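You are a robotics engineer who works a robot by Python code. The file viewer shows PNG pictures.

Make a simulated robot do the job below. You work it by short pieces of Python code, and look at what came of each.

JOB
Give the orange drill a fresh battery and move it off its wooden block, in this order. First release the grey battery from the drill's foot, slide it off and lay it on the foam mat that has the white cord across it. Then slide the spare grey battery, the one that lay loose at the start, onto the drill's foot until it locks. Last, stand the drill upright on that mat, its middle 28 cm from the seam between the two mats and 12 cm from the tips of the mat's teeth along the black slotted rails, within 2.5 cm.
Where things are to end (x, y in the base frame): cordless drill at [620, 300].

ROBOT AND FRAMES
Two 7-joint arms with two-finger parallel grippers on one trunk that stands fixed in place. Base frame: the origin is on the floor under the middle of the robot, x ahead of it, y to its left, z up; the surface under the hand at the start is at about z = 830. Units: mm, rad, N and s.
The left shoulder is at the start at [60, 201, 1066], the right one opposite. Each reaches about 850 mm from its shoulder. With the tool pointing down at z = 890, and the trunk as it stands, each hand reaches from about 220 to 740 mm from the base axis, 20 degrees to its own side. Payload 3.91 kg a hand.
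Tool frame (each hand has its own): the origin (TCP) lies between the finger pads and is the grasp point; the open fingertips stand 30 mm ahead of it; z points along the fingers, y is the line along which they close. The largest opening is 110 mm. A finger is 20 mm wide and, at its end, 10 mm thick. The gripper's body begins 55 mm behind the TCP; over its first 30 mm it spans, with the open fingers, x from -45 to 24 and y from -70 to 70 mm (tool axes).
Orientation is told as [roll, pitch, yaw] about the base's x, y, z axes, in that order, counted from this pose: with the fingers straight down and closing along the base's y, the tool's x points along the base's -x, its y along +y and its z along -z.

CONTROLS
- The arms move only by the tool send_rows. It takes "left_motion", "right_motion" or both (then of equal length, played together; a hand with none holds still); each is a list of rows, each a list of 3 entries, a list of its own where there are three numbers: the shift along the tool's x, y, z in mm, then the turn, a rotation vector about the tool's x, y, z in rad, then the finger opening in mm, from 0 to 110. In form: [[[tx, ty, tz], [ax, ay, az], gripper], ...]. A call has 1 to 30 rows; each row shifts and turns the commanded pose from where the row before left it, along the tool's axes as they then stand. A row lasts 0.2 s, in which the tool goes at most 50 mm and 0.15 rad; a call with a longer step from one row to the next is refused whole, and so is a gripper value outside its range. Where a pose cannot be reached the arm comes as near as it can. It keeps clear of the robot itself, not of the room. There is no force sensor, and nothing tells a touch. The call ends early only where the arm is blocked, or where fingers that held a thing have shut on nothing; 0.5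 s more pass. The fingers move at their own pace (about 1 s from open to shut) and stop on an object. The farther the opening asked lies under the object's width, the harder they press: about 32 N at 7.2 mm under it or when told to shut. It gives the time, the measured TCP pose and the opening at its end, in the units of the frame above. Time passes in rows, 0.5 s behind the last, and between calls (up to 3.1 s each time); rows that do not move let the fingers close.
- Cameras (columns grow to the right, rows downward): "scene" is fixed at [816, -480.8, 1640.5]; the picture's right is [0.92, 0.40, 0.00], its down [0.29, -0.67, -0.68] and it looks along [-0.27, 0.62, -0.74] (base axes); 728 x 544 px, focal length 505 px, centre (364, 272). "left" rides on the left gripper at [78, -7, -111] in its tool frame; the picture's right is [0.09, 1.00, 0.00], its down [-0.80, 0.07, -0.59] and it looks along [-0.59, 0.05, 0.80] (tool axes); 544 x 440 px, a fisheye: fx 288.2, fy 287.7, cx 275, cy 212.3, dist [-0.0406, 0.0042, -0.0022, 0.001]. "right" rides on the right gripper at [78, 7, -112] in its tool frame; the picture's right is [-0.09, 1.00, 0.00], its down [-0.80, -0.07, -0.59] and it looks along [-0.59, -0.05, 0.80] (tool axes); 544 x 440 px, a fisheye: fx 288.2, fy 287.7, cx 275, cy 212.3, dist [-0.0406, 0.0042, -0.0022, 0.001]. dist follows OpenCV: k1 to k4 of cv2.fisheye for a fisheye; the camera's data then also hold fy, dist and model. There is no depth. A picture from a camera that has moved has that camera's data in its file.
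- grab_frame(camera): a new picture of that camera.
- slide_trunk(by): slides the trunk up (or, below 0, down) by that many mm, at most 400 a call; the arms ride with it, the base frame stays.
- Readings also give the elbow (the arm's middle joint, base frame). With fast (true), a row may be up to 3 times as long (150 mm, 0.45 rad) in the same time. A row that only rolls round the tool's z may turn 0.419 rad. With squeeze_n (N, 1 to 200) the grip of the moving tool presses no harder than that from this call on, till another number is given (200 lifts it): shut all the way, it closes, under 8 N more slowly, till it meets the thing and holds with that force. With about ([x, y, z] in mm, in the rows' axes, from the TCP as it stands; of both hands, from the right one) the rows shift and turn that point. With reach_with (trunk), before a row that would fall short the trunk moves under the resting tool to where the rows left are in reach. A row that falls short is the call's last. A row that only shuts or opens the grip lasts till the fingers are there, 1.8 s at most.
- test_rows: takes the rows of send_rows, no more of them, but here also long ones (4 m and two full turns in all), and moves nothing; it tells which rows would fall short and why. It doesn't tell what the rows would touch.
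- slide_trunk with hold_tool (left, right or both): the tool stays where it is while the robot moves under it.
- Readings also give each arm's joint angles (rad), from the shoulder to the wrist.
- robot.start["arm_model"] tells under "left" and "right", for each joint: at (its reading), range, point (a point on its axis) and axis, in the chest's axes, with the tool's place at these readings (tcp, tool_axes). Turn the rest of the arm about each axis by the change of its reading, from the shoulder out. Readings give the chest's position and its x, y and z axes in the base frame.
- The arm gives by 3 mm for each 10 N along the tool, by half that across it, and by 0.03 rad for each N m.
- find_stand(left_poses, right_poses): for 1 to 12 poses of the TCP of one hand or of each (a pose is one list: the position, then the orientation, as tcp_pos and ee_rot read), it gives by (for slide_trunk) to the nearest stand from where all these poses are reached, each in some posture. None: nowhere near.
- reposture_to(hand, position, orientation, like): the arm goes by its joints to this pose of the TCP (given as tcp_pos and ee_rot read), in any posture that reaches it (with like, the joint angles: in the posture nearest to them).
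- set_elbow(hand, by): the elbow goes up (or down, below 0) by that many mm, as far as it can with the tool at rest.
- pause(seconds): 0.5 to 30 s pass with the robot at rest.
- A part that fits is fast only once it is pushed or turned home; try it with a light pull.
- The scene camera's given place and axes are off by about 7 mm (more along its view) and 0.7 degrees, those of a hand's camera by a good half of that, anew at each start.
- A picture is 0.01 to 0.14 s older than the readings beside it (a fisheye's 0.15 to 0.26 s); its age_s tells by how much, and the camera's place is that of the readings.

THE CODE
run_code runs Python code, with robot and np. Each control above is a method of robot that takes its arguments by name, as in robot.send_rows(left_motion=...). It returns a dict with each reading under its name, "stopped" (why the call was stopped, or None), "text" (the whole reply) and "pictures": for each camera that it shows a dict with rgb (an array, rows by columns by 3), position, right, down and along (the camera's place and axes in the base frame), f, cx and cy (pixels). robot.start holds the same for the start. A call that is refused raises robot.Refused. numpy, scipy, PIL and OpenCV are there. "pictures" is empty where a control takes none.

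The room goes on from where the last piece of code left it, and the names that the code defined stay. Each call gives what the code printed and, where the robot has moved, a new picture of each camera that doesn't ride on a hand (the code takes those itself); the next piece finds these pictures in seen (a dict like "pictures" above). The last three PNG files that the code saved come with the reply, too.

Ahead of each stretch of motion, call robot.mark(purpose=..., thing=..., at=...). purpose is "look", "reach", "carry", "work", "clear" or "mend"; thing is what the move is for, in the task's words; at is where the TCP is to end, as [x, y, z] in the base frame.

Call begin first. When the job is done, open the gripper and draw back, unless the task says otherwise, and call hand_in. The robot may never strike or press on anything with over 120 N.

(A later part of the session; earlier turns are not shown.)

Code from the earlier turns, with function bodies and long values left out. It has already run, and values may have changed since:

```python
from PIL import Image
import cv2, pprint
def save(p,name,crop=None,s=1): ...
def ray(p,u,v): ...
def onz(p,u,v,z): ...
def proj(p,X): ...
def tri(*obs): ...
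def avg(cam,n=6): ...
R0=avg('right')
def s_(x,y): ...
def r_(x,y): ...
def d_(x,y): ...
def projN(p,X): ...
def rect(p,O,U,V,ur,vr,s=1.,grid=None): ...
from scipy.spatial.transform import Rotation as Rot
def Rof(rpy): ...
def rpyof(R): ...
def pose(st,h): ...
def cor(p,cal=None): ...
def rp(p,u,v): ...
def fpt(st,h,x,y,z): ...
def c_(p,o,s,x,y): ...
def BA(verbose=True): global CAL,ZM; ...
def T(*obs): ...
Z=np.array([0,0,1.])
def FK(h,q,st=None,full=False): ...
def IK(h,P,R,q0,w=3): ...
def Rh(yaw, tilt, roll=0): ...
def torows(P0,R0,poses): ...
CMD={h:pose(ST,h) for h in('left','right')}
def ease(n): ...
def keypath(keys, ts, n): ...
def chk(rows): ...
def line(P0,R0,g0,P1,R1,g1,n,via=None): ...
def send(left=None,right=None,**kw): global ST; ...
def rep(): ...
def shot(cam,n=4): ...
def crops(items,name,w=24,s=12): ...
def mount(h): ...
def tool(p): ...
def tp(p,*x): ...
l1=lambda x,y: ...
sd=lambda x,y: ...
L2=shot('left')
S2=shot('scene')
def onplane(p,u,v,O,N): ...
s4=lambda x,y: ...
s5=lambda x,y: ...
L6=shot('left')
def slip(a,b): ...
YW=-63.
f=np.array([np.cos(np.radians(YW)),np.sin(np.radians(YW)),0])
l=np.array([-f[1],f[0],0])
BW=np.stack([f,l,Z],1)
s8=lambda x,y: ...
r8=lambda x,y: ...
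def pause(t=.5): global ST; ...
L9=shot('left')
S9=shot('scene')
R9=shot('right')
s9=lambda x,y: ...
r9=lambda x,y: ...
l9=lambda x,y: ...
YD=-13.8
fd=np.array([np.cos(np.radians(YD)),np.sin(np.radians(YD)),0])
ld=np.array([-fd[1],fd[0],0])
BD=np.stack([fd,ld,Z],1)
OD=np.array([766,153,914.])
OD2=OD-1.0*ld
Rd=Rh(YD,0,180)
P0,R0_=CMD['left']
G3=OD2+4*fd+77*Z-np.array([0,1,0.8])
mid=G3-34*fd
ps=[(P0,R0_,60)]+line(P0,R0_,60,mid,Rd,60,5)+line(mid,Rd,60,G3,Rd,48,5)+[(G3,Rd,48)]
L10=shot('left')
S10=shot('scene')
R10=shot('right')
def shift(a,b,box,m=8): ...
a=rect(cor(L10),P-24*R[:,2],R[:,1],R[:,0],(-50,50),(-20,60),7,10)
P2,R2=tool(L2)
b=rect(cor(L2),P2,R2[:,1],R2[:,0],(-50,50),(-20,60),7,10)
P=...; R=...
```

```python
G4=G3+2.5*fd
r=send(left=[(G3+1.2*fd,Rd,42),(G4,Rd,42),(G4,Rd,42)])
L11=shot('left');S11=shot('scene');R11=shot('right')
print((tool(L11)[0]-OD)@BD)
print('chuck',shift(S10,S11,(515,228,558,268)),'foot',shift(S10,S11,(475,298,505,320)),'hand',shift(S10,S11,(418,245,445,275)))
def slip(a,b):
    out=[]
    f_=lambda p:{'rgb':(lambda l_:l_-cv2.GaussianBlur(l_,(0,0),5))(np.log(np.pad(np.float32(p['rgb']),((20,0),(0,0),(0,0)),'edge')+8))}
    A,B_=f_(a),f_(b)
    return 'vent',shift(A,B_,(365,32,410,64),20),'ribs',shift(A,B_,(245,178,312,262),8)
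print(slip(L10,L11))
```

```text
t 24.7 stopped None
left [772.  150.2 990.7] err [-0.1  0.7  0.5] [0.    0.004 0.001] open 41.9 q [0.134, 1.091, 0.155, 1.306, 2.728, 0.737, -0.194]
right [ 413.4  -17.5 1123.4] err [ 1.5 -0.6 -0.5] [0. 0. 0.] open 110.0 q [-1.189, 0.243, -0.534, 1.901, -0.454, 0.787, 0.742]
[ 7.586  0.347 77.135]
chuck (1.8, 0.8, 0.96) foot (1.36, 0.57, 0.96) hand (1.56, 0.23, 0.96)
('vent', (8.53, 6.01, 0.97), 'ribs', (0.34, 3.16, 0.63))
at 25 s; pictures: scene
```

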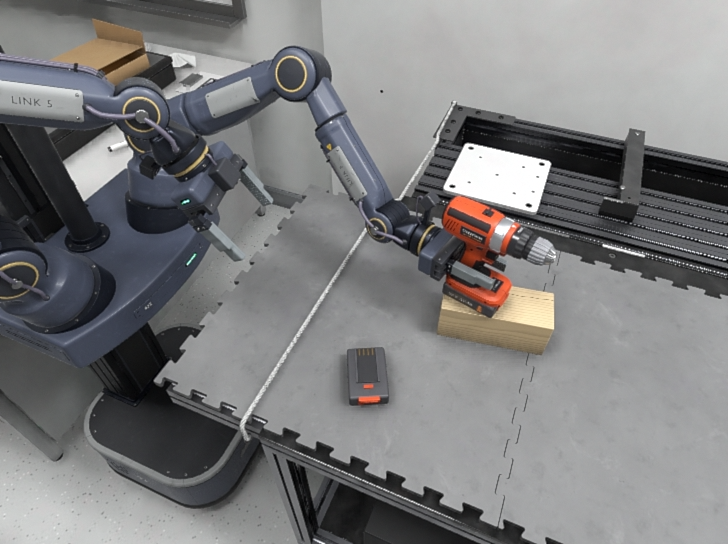

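```python
G4=G4-0.5*ld
r=send(left=[(G4,Rd,42),(G4,Rd,0)])
L12=shot('left');S12=shot('scene');R12=shot('right')
robot.mark(purpose='carry',thing='orange drill',at=[622,121,1026])
r=send(left=line(G4,Rd,0,G4+11*Z,Rd,0,4))
L13=shot('left');S13=shot('scene')
pause(1.0)
L14=shot('left');S14=shot('scene');R14=shot('right')
print(slip(L11,L12),slip(L12,L13),slip(L12,L14),sep='\n')
for S in(S13,S14): print('chuck',shift(S12,S,(515,228,558,268)),'foot',shift(S12,S,(475,298,505,320)),'hand',shift(S12,S,(418,245,445,275)))
print((tool(L12)[0]-OD)@BD,(tool(L14)[0]-OD)@BD)
Image.fromarray(np.hstack([L12['rgb'],L14['rgb']]).astype(np.uint8)).save('l.png');save(R14,'r.png',(295,125,400,260),8)
```

```text
t 26.0 stopped None
left [771.8 148.2 990.2] err [-0.2 -0.8  0. ] [0.005 0.003 0.002] open 35.8 q [0.131, 1.093, 0.152, 1.307, 2.738, 0.742, -0.204]
right [ 413.2  -17.5 1123.4] err [ 1.3 -0.6 -0.5] [0. 0. 0.] open 110.0 q [-1.189, 0.241, -0.534, 1.901, -0.454, 0.787, 0.742]
t 27.3 stopped None
left [ 772.7  149.1 1000.4] err [ 0.7  0.1 -0.8] [0.003 0.004 0.001] open 35.8 q [0.126, 1.065, 0.154, 1.318, 2.744, 0.724, -0.202]
right [ 413.7  -17.4 1123.4] err [ 1.8 -0.5 -0.5] [0. 0. 0.] open 110.0 q [-1.19, 0.239, -0.534, 1.902, -0.456, 0.789, 0.744]
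t 28.3
left [ 772.8  149.  1000.2] err [ 0.8  0.  -1. ] [0.004 0.003 0.002] open 35.8 q [0.126, 1.066, 0.154, 1.318, 2.742, 0.724, -0.202]
right [ 413.6  -17.4 1123.3] err [ 1.7 -0.5 -0.6] [0. 0. 0.] open 110.0 q [-1.19, 0.239, -0.534, 1.902, -0.456, 0.789, 0.744]
('vent', (-1.89, -4.15, 0.97), 'ribs', (-0.69, -1.67, 0.57))
('vent', (-7.01, -10.91, 0.97), 'ribs', (-0.16, -2.4, 0.6))
('vent', (-5.75, -11.14, 0.98), 'ribs', (0.66, -2.59, 0.61))
chuck (3.34, -2.48, 0.87) foot (0.35, -3.21, 0.95) hand (0.83, -4.16, 0.98)
chuck (3.15, -2.98, 0.89) foot (0.51, -3.68, 0.94) hand (0.77, -4.48, 0.96)
[ 6.96 -1.95 75.27] [ 8.322 -1.247 87.868]
at 28 s; pictures: scene, l.png, r.png
```

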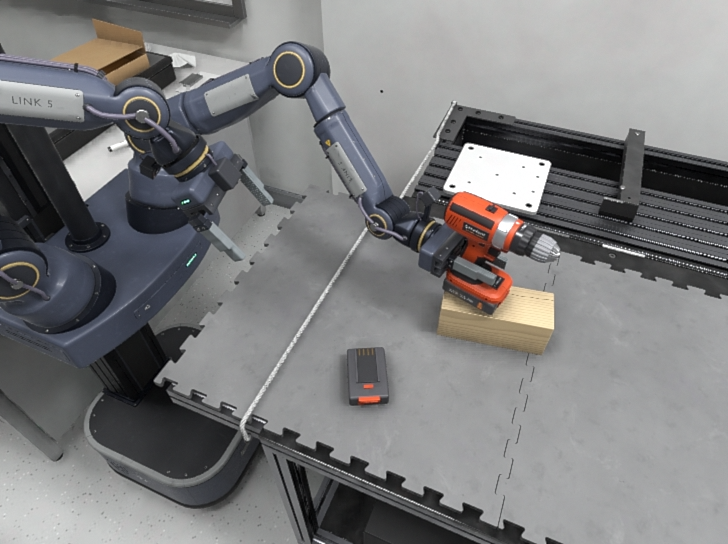

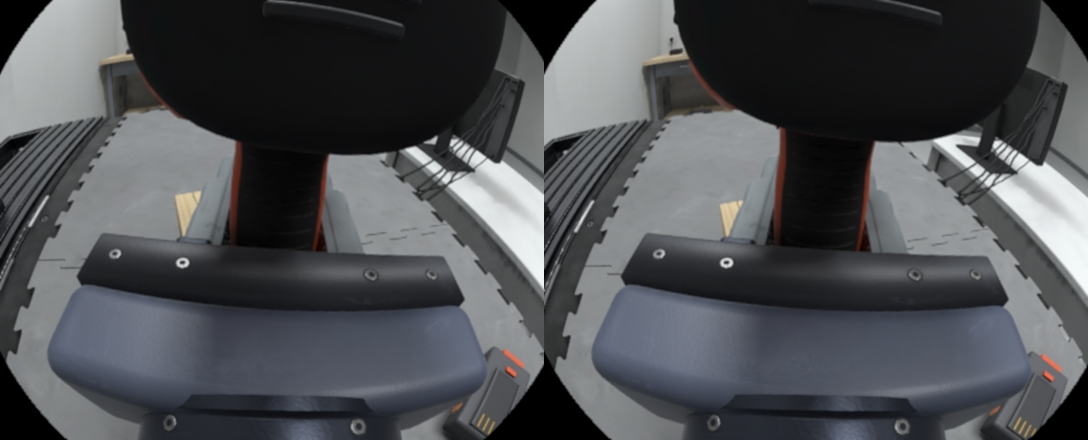

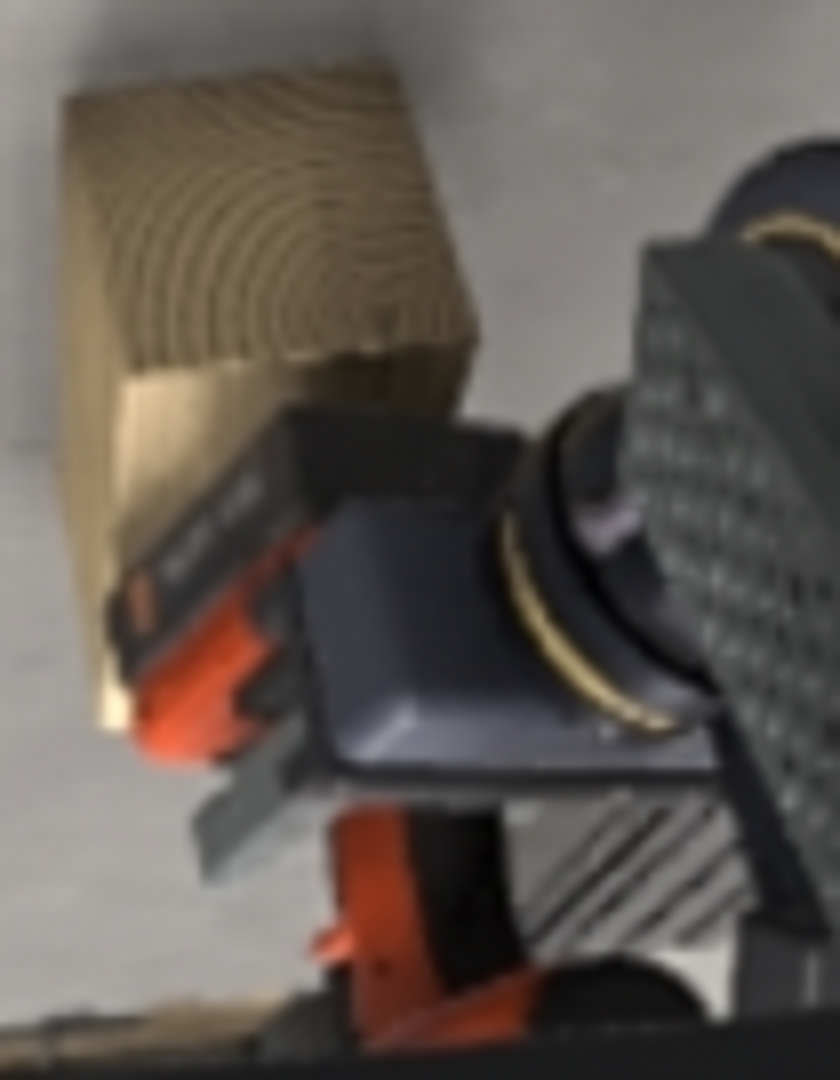

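```python
def ease(n): t=np.arange(1,n+1)/n;return .25*t+.75*(.5-.5*np.cos(np.pi*t))
W=np.array([620,125,937.])
RL=Rh(YW,-1.5,180);PL=W+3.5*f+76*Z
RR=Rh(YW+90,8,0);PRp=W+2.5*f-33*l+13*Z-70*RR[:,2]
n=17
pl=line(*CMD['left'],0,PL,RL,0,n,via=CMD['left'][0]+np.array([-60,-5,16]))
pr=line(*CMD['right'],110,PRp,RR,110,n,via=[440,20,1000])
pl.append(pl[-1]);pr.append(pr[-1])
print(chk(torows(*CMD['left'],pl)),chk(torows(*CMD['right'],pr)))
PR1=PRp+85*RR[:,2]
exl=[pl[-1]]*2+[(np.array([570,80,906.]),RL,0),(np.array([640,-55,906.]),RL,0),(np.array([615,305,906.]),Rh(-45,-1.5,180),0)];exr=[(PR1,RR,110),(PR1+85*f,RR,110)]+[(np.array([790,-85,860.]),Rh(27,35,0),110)]*3
print(robot.test_rows(left_motion=torows(*CMD['left'],pl+exl))['text'])
t=robot.test_rows(left_motion=torows(*CMD['left'],pl+exl[:2]+exl[:1]),right_motion=torows(*CMD['right'],pr+exr[:3]))['text'];print(t)
if t.startswith('every'):
    robot.mark(purpose='carry',thing='orange drill',at=PL.round().tolist())
    r=send(left=pl,right=pr)
    L15=shot('left');S15=shot('scene');R15=shot('right');print(slip(L12,L15));save(R15,'r.png',None,2);save(L15,'l.png',None,2)
    print(tool(L15)[0]-PL,tool(R15)[0]-PRp)
```

```text
(np.float64(13.113508601362136), np.float64(0.07208263432617458)) (np.float64(18.760902260452642), np.float64(0.08004259935150945))
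every row is in reach
every row is in reach
t 33.3 stopped None
left [ 623.   122.1 1013. ] err [1.4 0.2 0. ] [-0.001  0.005  0.005] open 35.8 q [0.36, 0.915, 0.187, 1.48, 1.447, 1.086, 0.641]
right [529.8  76.8 961.2] err [-0.2  0.5  1.5] [-0.     0.002  0.002] open 110.0 q [-1.319, 1.508, -1.023, 2.009, 0.143, -1.049, 0.805]
('vent', (-6.67, -14.2, 0.93), 'ribs', (-0.58, -3.36, 0.49))
[ 2.157 -0.303  0.14 ] [0.213 0.586 2.223]
at 33 s; pictures: scene, r.png, l.png
```

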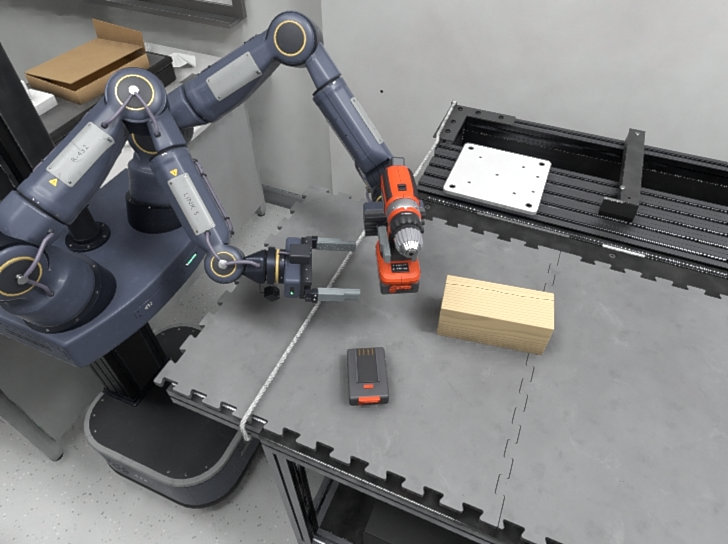

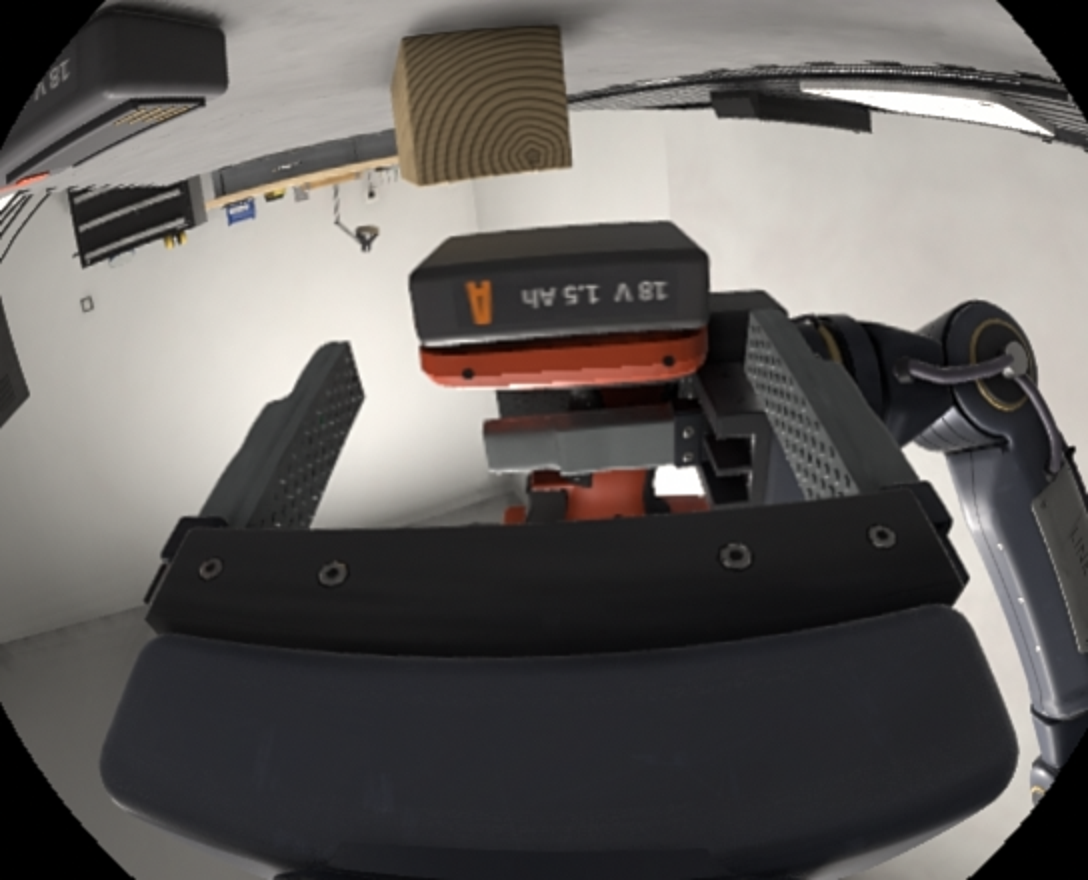

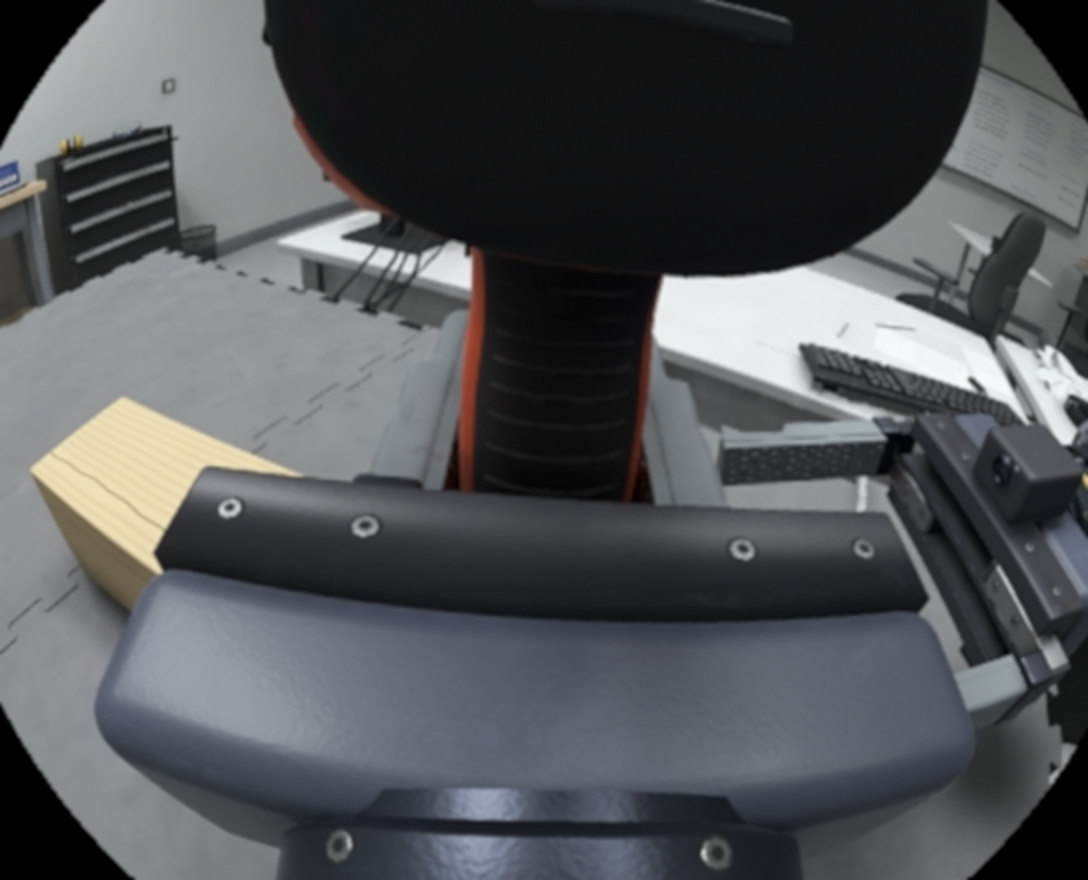

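```python
def gam(p,g=.55):
    q=dict(p);q['rgb']=255*(np.clip(p['rgb'],0,255)/255)**g;return q
a=rect(gam(cor(R15)),W-33*l,f,Z,(-110,80),(-30,110),6,10)
Image.fromarray(a).save('a.png')
Image.fromarray(np.uint8(gam(R15)['rgb'])).crop((180,90,400,240)).resize((1320,900),Image.BICUBIC).save('r.png')
save(gam(S15,.8),'s.png',(335,225,435,310),11)
```

```text
at 33 s; pictures: a.png, r.png, s.png
```

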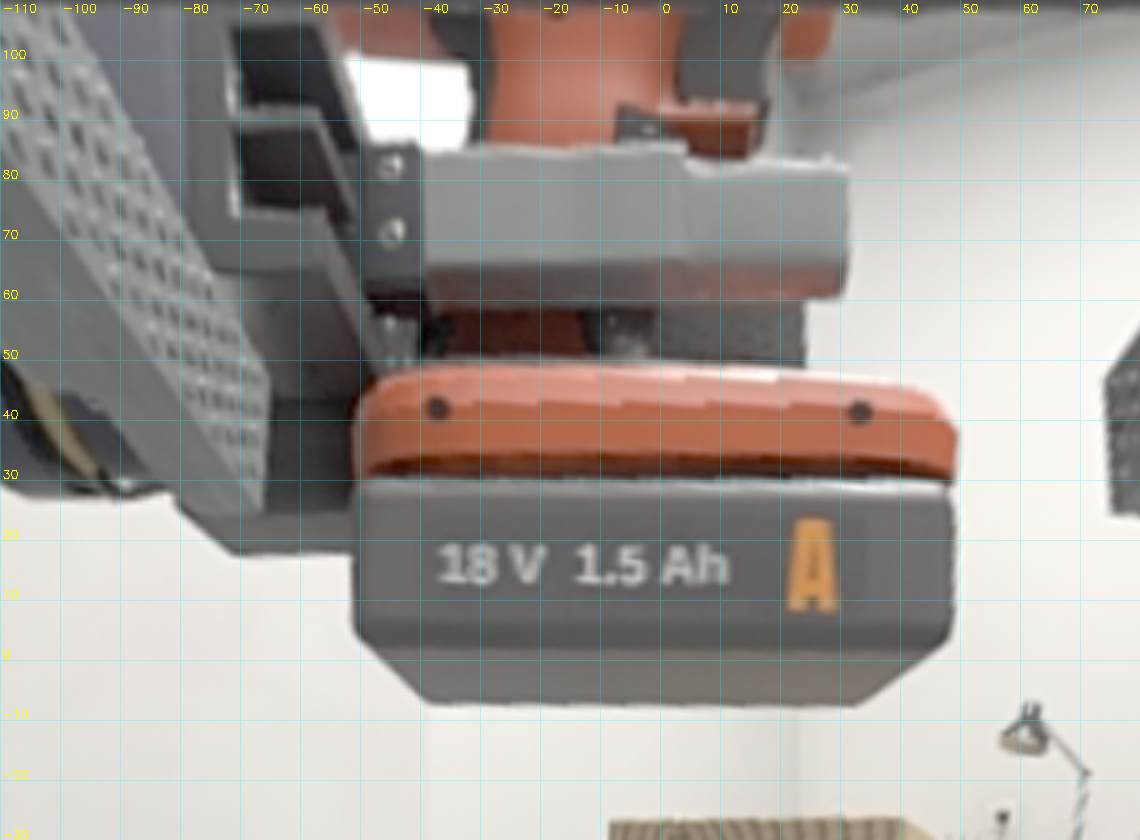

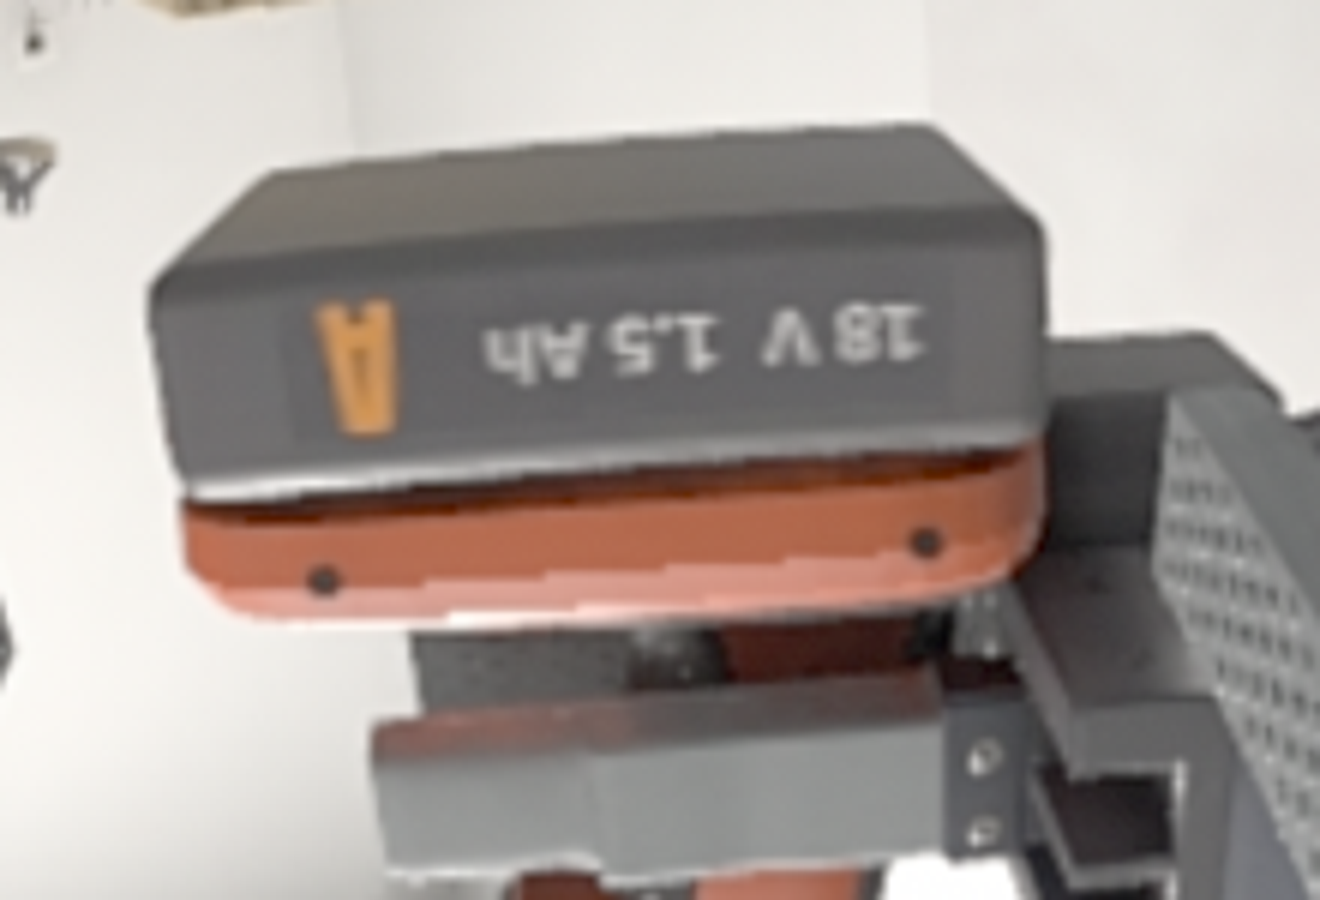

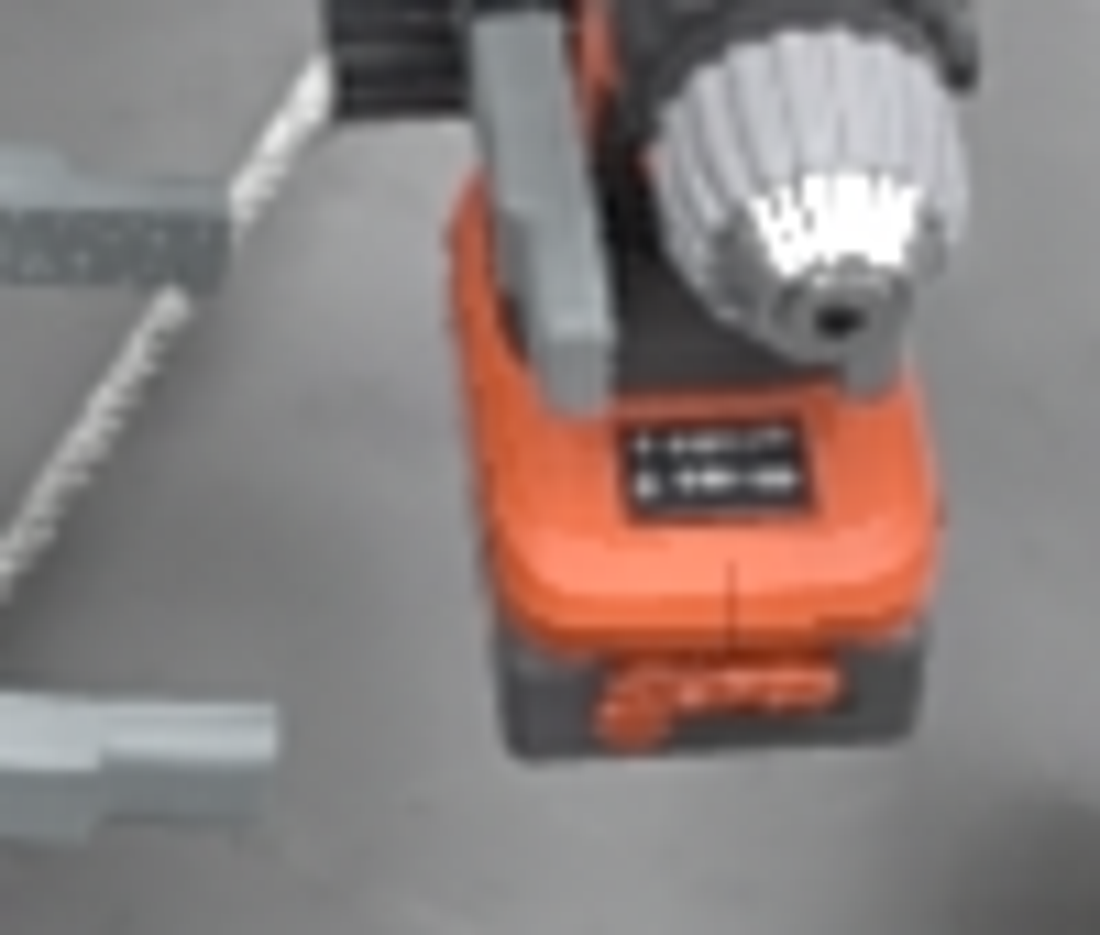

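```python
SP=np.array([635,-46,829.5])
ims=[rect(gam(cor(p),.8),SP+27.5*Z,l,-f,(-50,50),(-70,65),4.5,10) for p in(S15,R0,R9,L6,L9,L14)]
Image.fromarray(np.vstack([np.hstack(ims[:3]),np.hstack(ims[3:])])).save('a.png')
ims=[rect(gam(cor(S15),.8),SP+50*f,l,Z,(-45,45),(-10,45),7,10),rect(gam(cor(S15),.8),W+49*f,l,Z,(-45,45),(-10,45),7,10)]
Image.fromarray(np.hstack(ims)).save('b.png')
Image.fromarray(np.uint8(gam(R15,.6)['rgb'])).crop((0,0,130,110)).resize((1170,990),Image.BICUBIC).rotate(180).save('r.png')
```

```text
at 33 s; pictures: a.png, b.png, r.png
```

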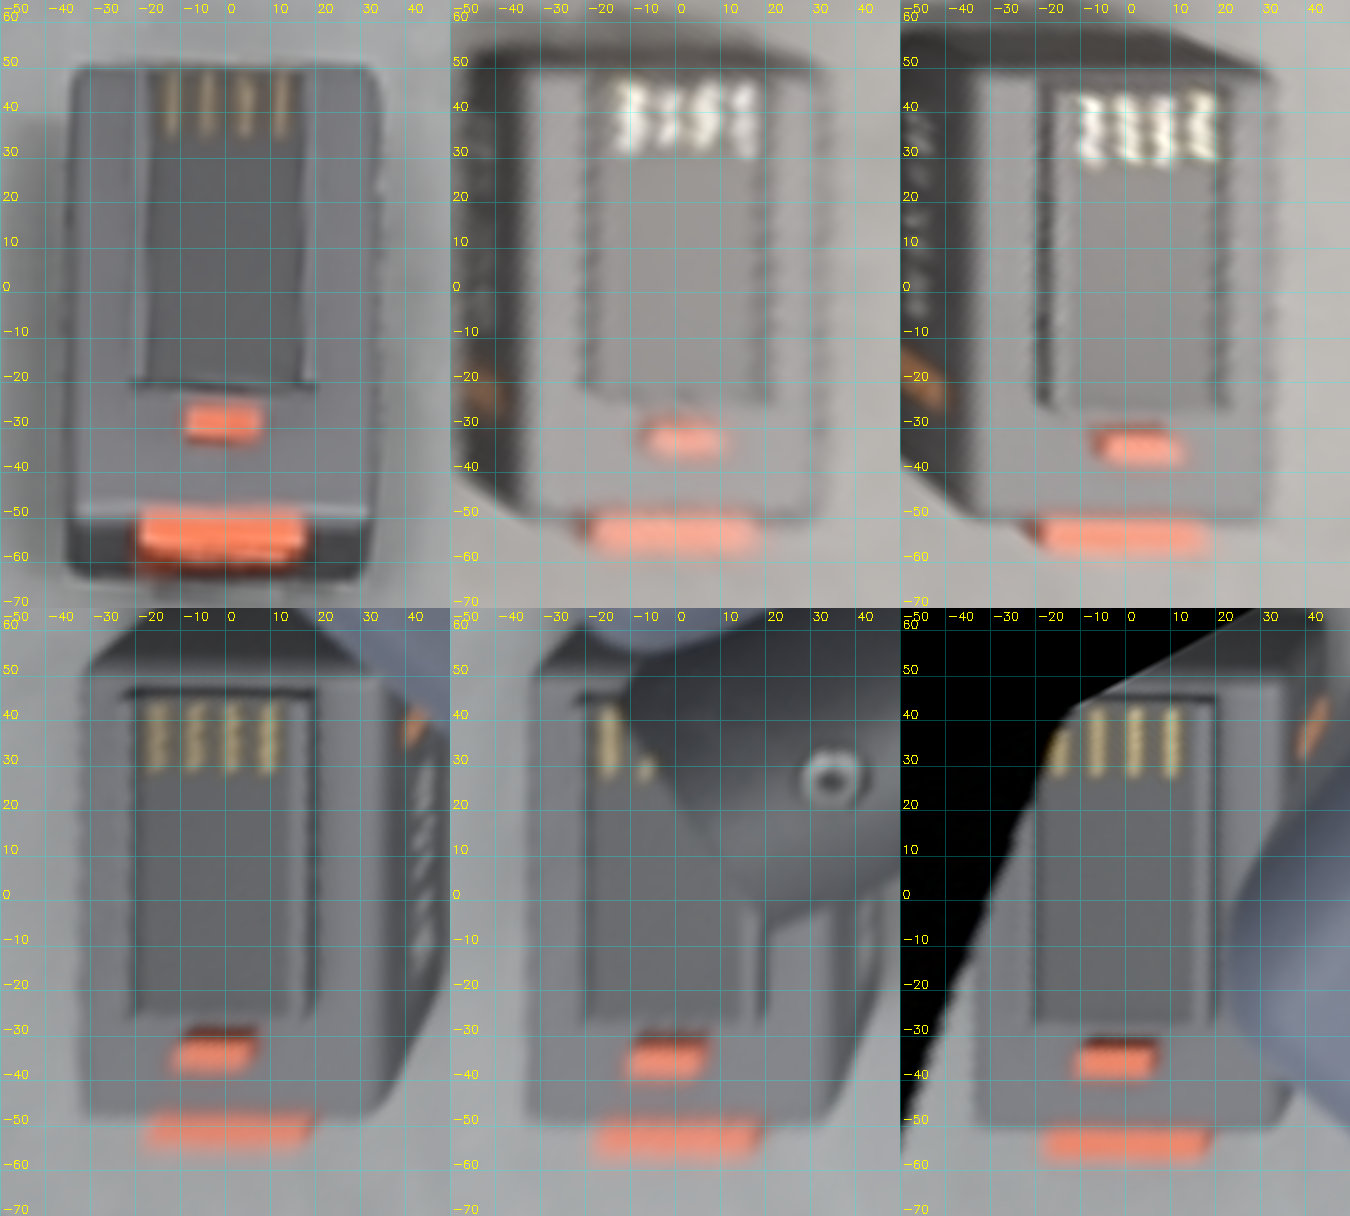

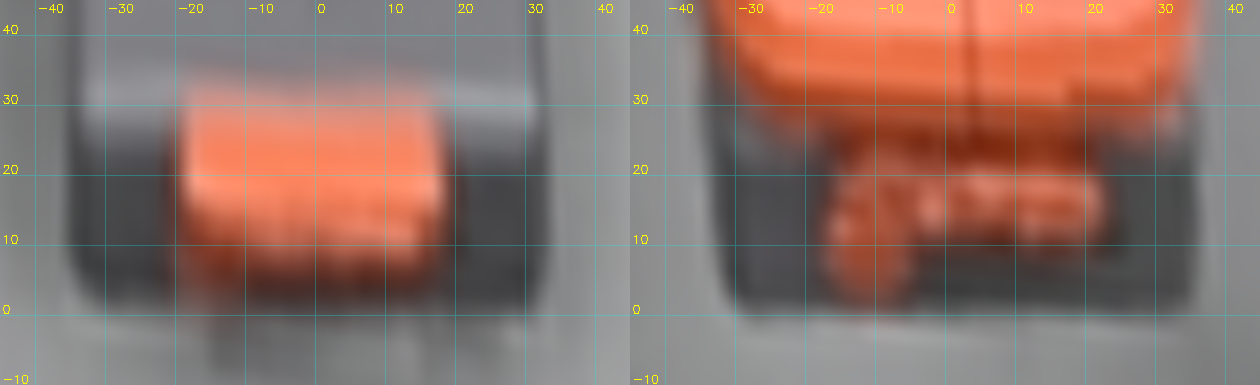

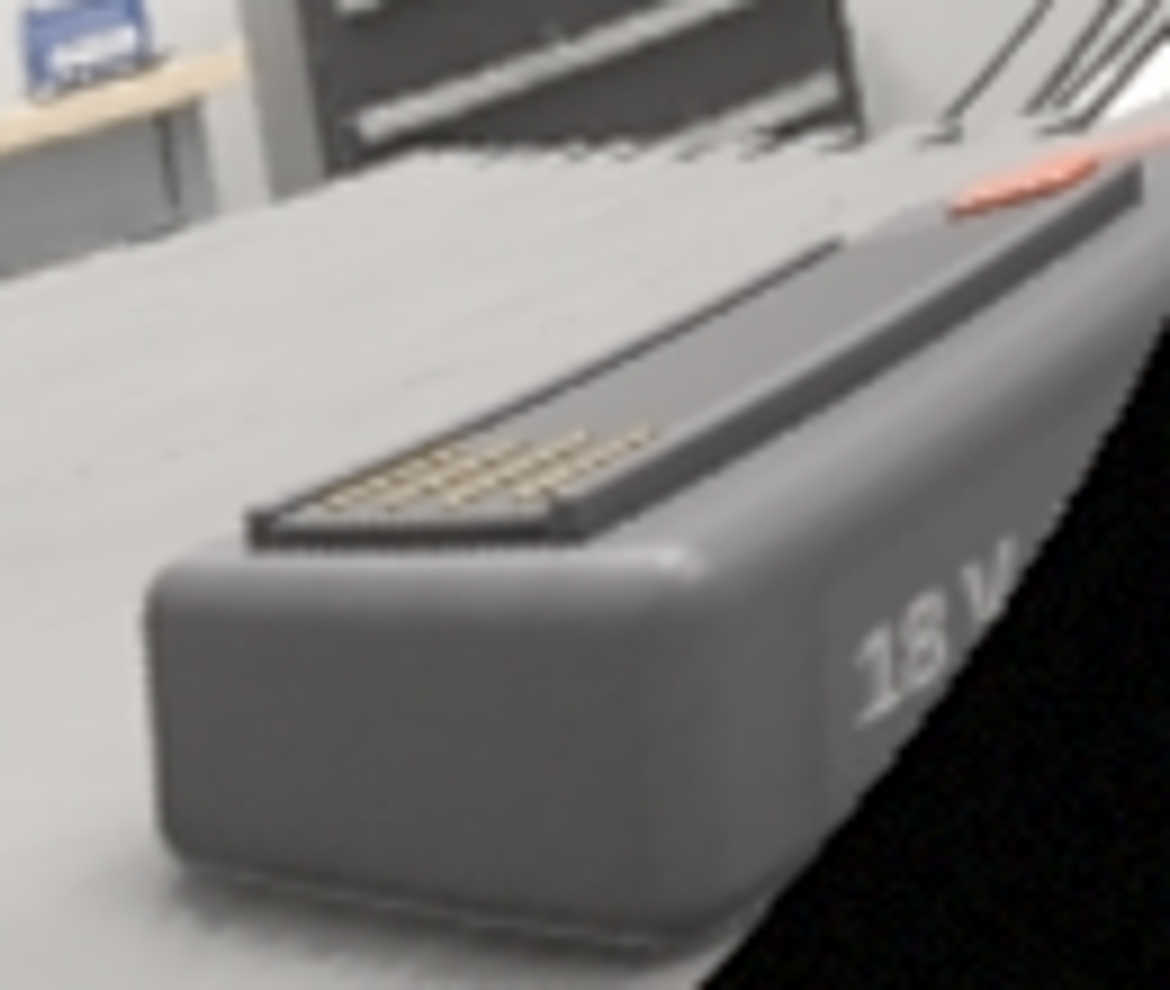

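```python
RR=Rh(YW+90,10,0)
PRg=W+2.0*f-26*l+13.3*Z   # final pinch
PRa=PRg-39*RR[:,2]
robot.mark(purpose='reach',thing='grey battery on the drill',at=PRg.round().tolist())
ps=line(*CMD['right'],110,PRa,RR,110,5)
r=send(right=ps+[ps[-1]])
L16=shot('left');S16=shot('scene');R16=shot('right');print(slip(L15,L16))
print((tool(R16)[0]-W)@BW,(PRa-W)@BW)
a=rect(gam(cor(R16)),W-33*l,f,Z,(-85,85),(-20,60),8,10)
b=rect(gam(cor(R16)),W+1.5*Z,f,l,(-85,85),(-45,45),8,10)
Image.fromarray(np.vstack([a,b])).save('a.png')
save(gam(S16,.8),'s.png',(335,225,435,310),11)
```

```text
t 34.7 stopped None
left [ 623.2  121.9 1013. ] err [1.6 0.  0. ] [-0.001  0.005  0.006] open 35.8 q [0.36, 0.915, 0.187, 1.482, 1.447, 1.086, 0.641]
right [562.6  93.  958.7] err [-0.9 -1.   1.6] [0.002 0.    0.002] open 110.0 q [-1.257, 1.499, -1.025, 1.873, 0.087, -0.939, 0.798]
('vent', (0.07, -0.06, 0.89), 'ribs', (0.04, -0.02, 0.97))
[  3.521 -64.58   20.558] [  2.    -64.408  20.072]
at 35 s; pictures: scene, a.png, s.png
```

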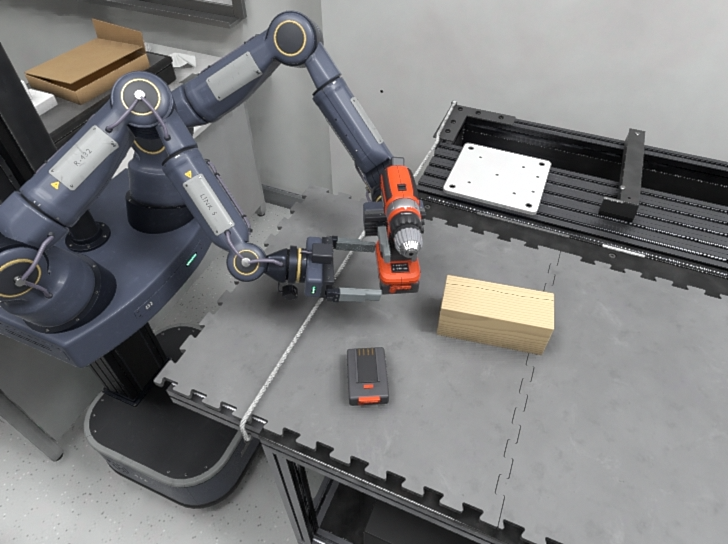

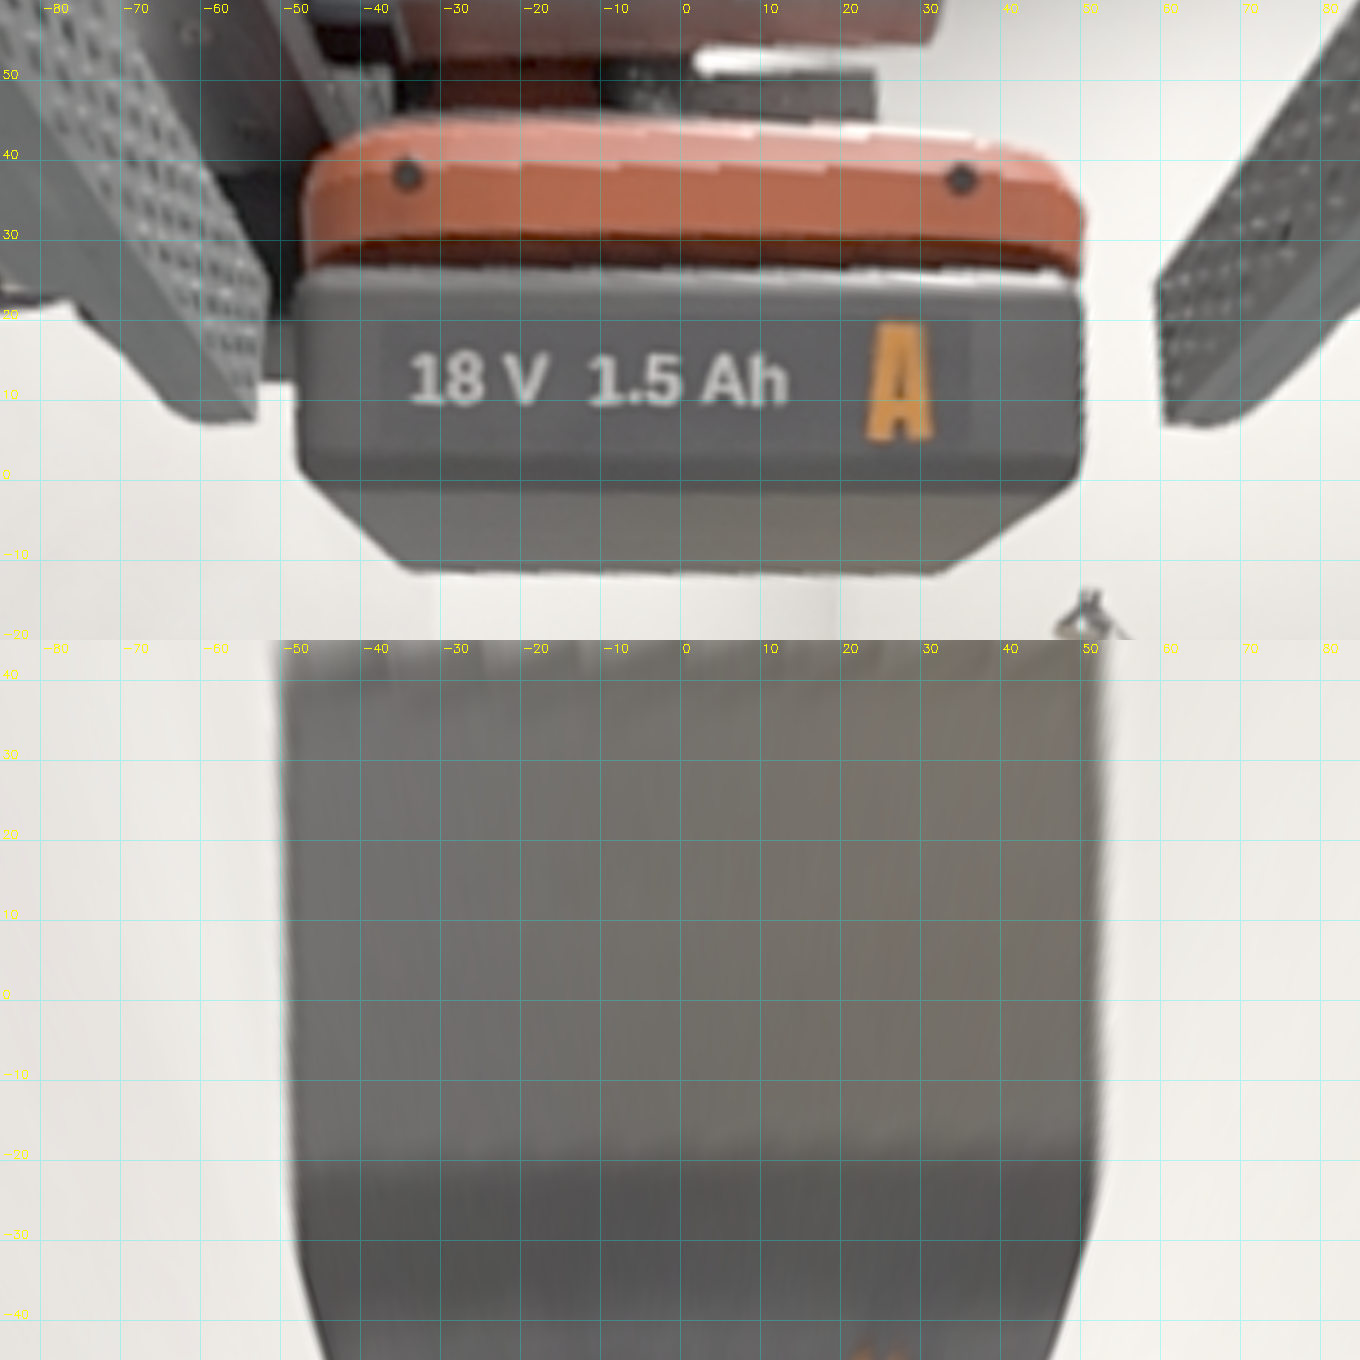

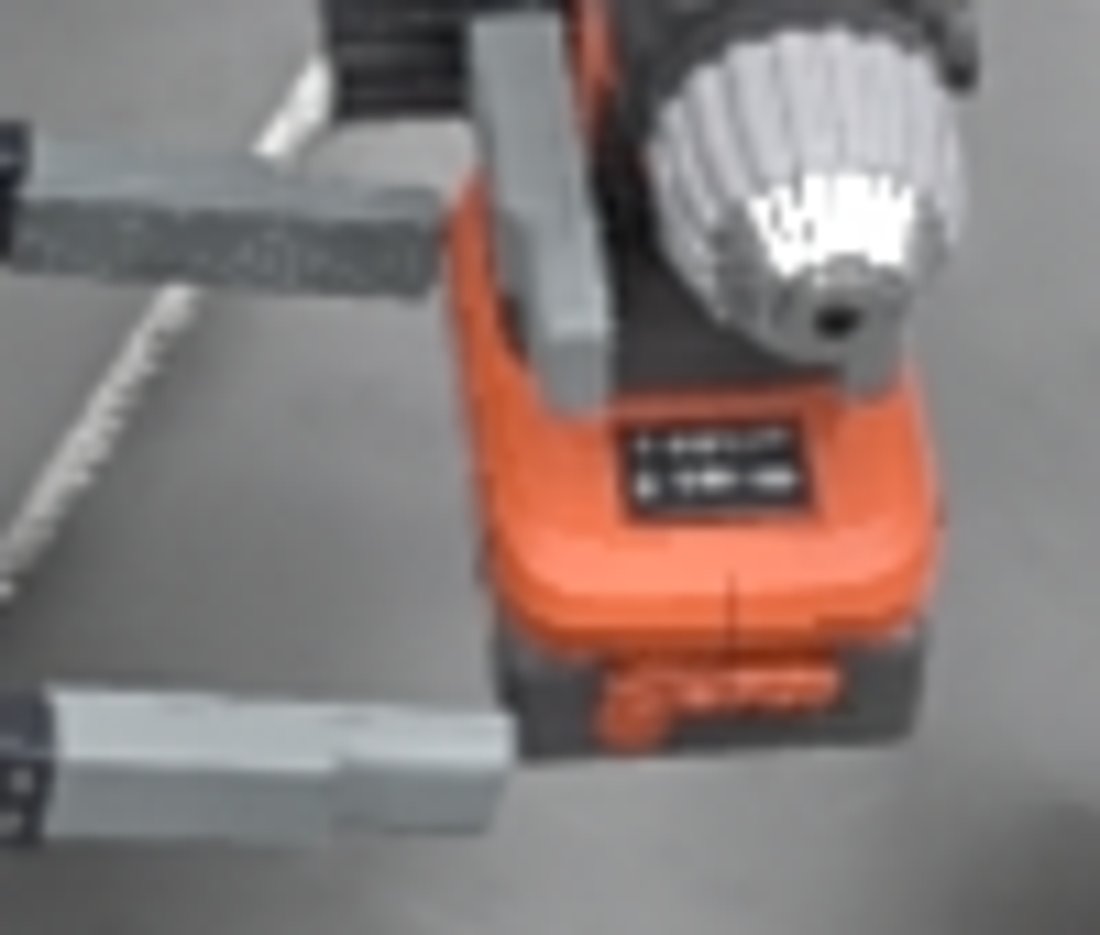

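```python
PRg2=PRg-1.3*Z+0.3*f
ps=line(*CMD['right'],110,PRg2,RR,110,5)
r=send(right=ps)
L17=shot('left');print(slip(L16,L17));S17=shot('scene');R17=shot('right')
PRc=PRg2-2.5*f
robot.mark(purpose='work',thing='release button of the grey battery',at=PRc.round().tolist())
r=send(right=[(PRg2-.3*f,RR,80),(PRg2-1.3*f,RR,80),(PRc,RR,80),(PRc,RR,80),(PRc,RR,80)])
L18=shot('left');S18=shot('scene');R18=shot('right');print(slip(L16,L18))
a=rect(gam(cor(R17)),W-33*l,f,Z,(-85,85),(-20,55),7,10)
b=rect(gam(cor(R18)),W-33*l,f,Z,(-85,85),(-20,55),7,10)
Image.fromarray(np.vstack([a,b])).save('a.png')
save(gam(S18,.8),'s.png',(335,225,435,310),11)
```

```text
t 36.0 stopped None
left [ 623.3  121.9 1013.1] err [1.7 0.  0.1] [-0.001  0.004  0.004] open 35.8 q [0.36, 0.915, 0.187, 1.48, 1.445, 1.086, 0.641]
right [597.8 110.6 949.5] err [-0.1 -0.5  0.5] [ 0.001 -0.     0.001] open 110.0 q [-1.192, 1.539, -1.028, 1.721, 0.086, -0.862, 0.799]
('vent', (0.29, 0.36, 0.83), 'ribs', (-0.11, 0.16, 0.93))
t 37.6 stopped None
left [ 623.   122.3 1012.9] err [ 1.4  0.4 -0.1] [0.    0.006 0.004] open 35.8 q [0.36, 0.915, 0.185, 1.48, 1.443, 1.087, 0.642]
right [596.4 114.2 950.3] err [-0.3  0.8  1.3] [0.002 0.002 0.004] open 103.9 q [-1.196, 1.538, -1.025, 1.716, 0.086, -0.857, 0.798]
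('vent', (1.8, 3.85, 0.78), 'ribs', (0.37, 0.82, 0.9))
at 38 s; pictures: scene, a.png, s.png
```

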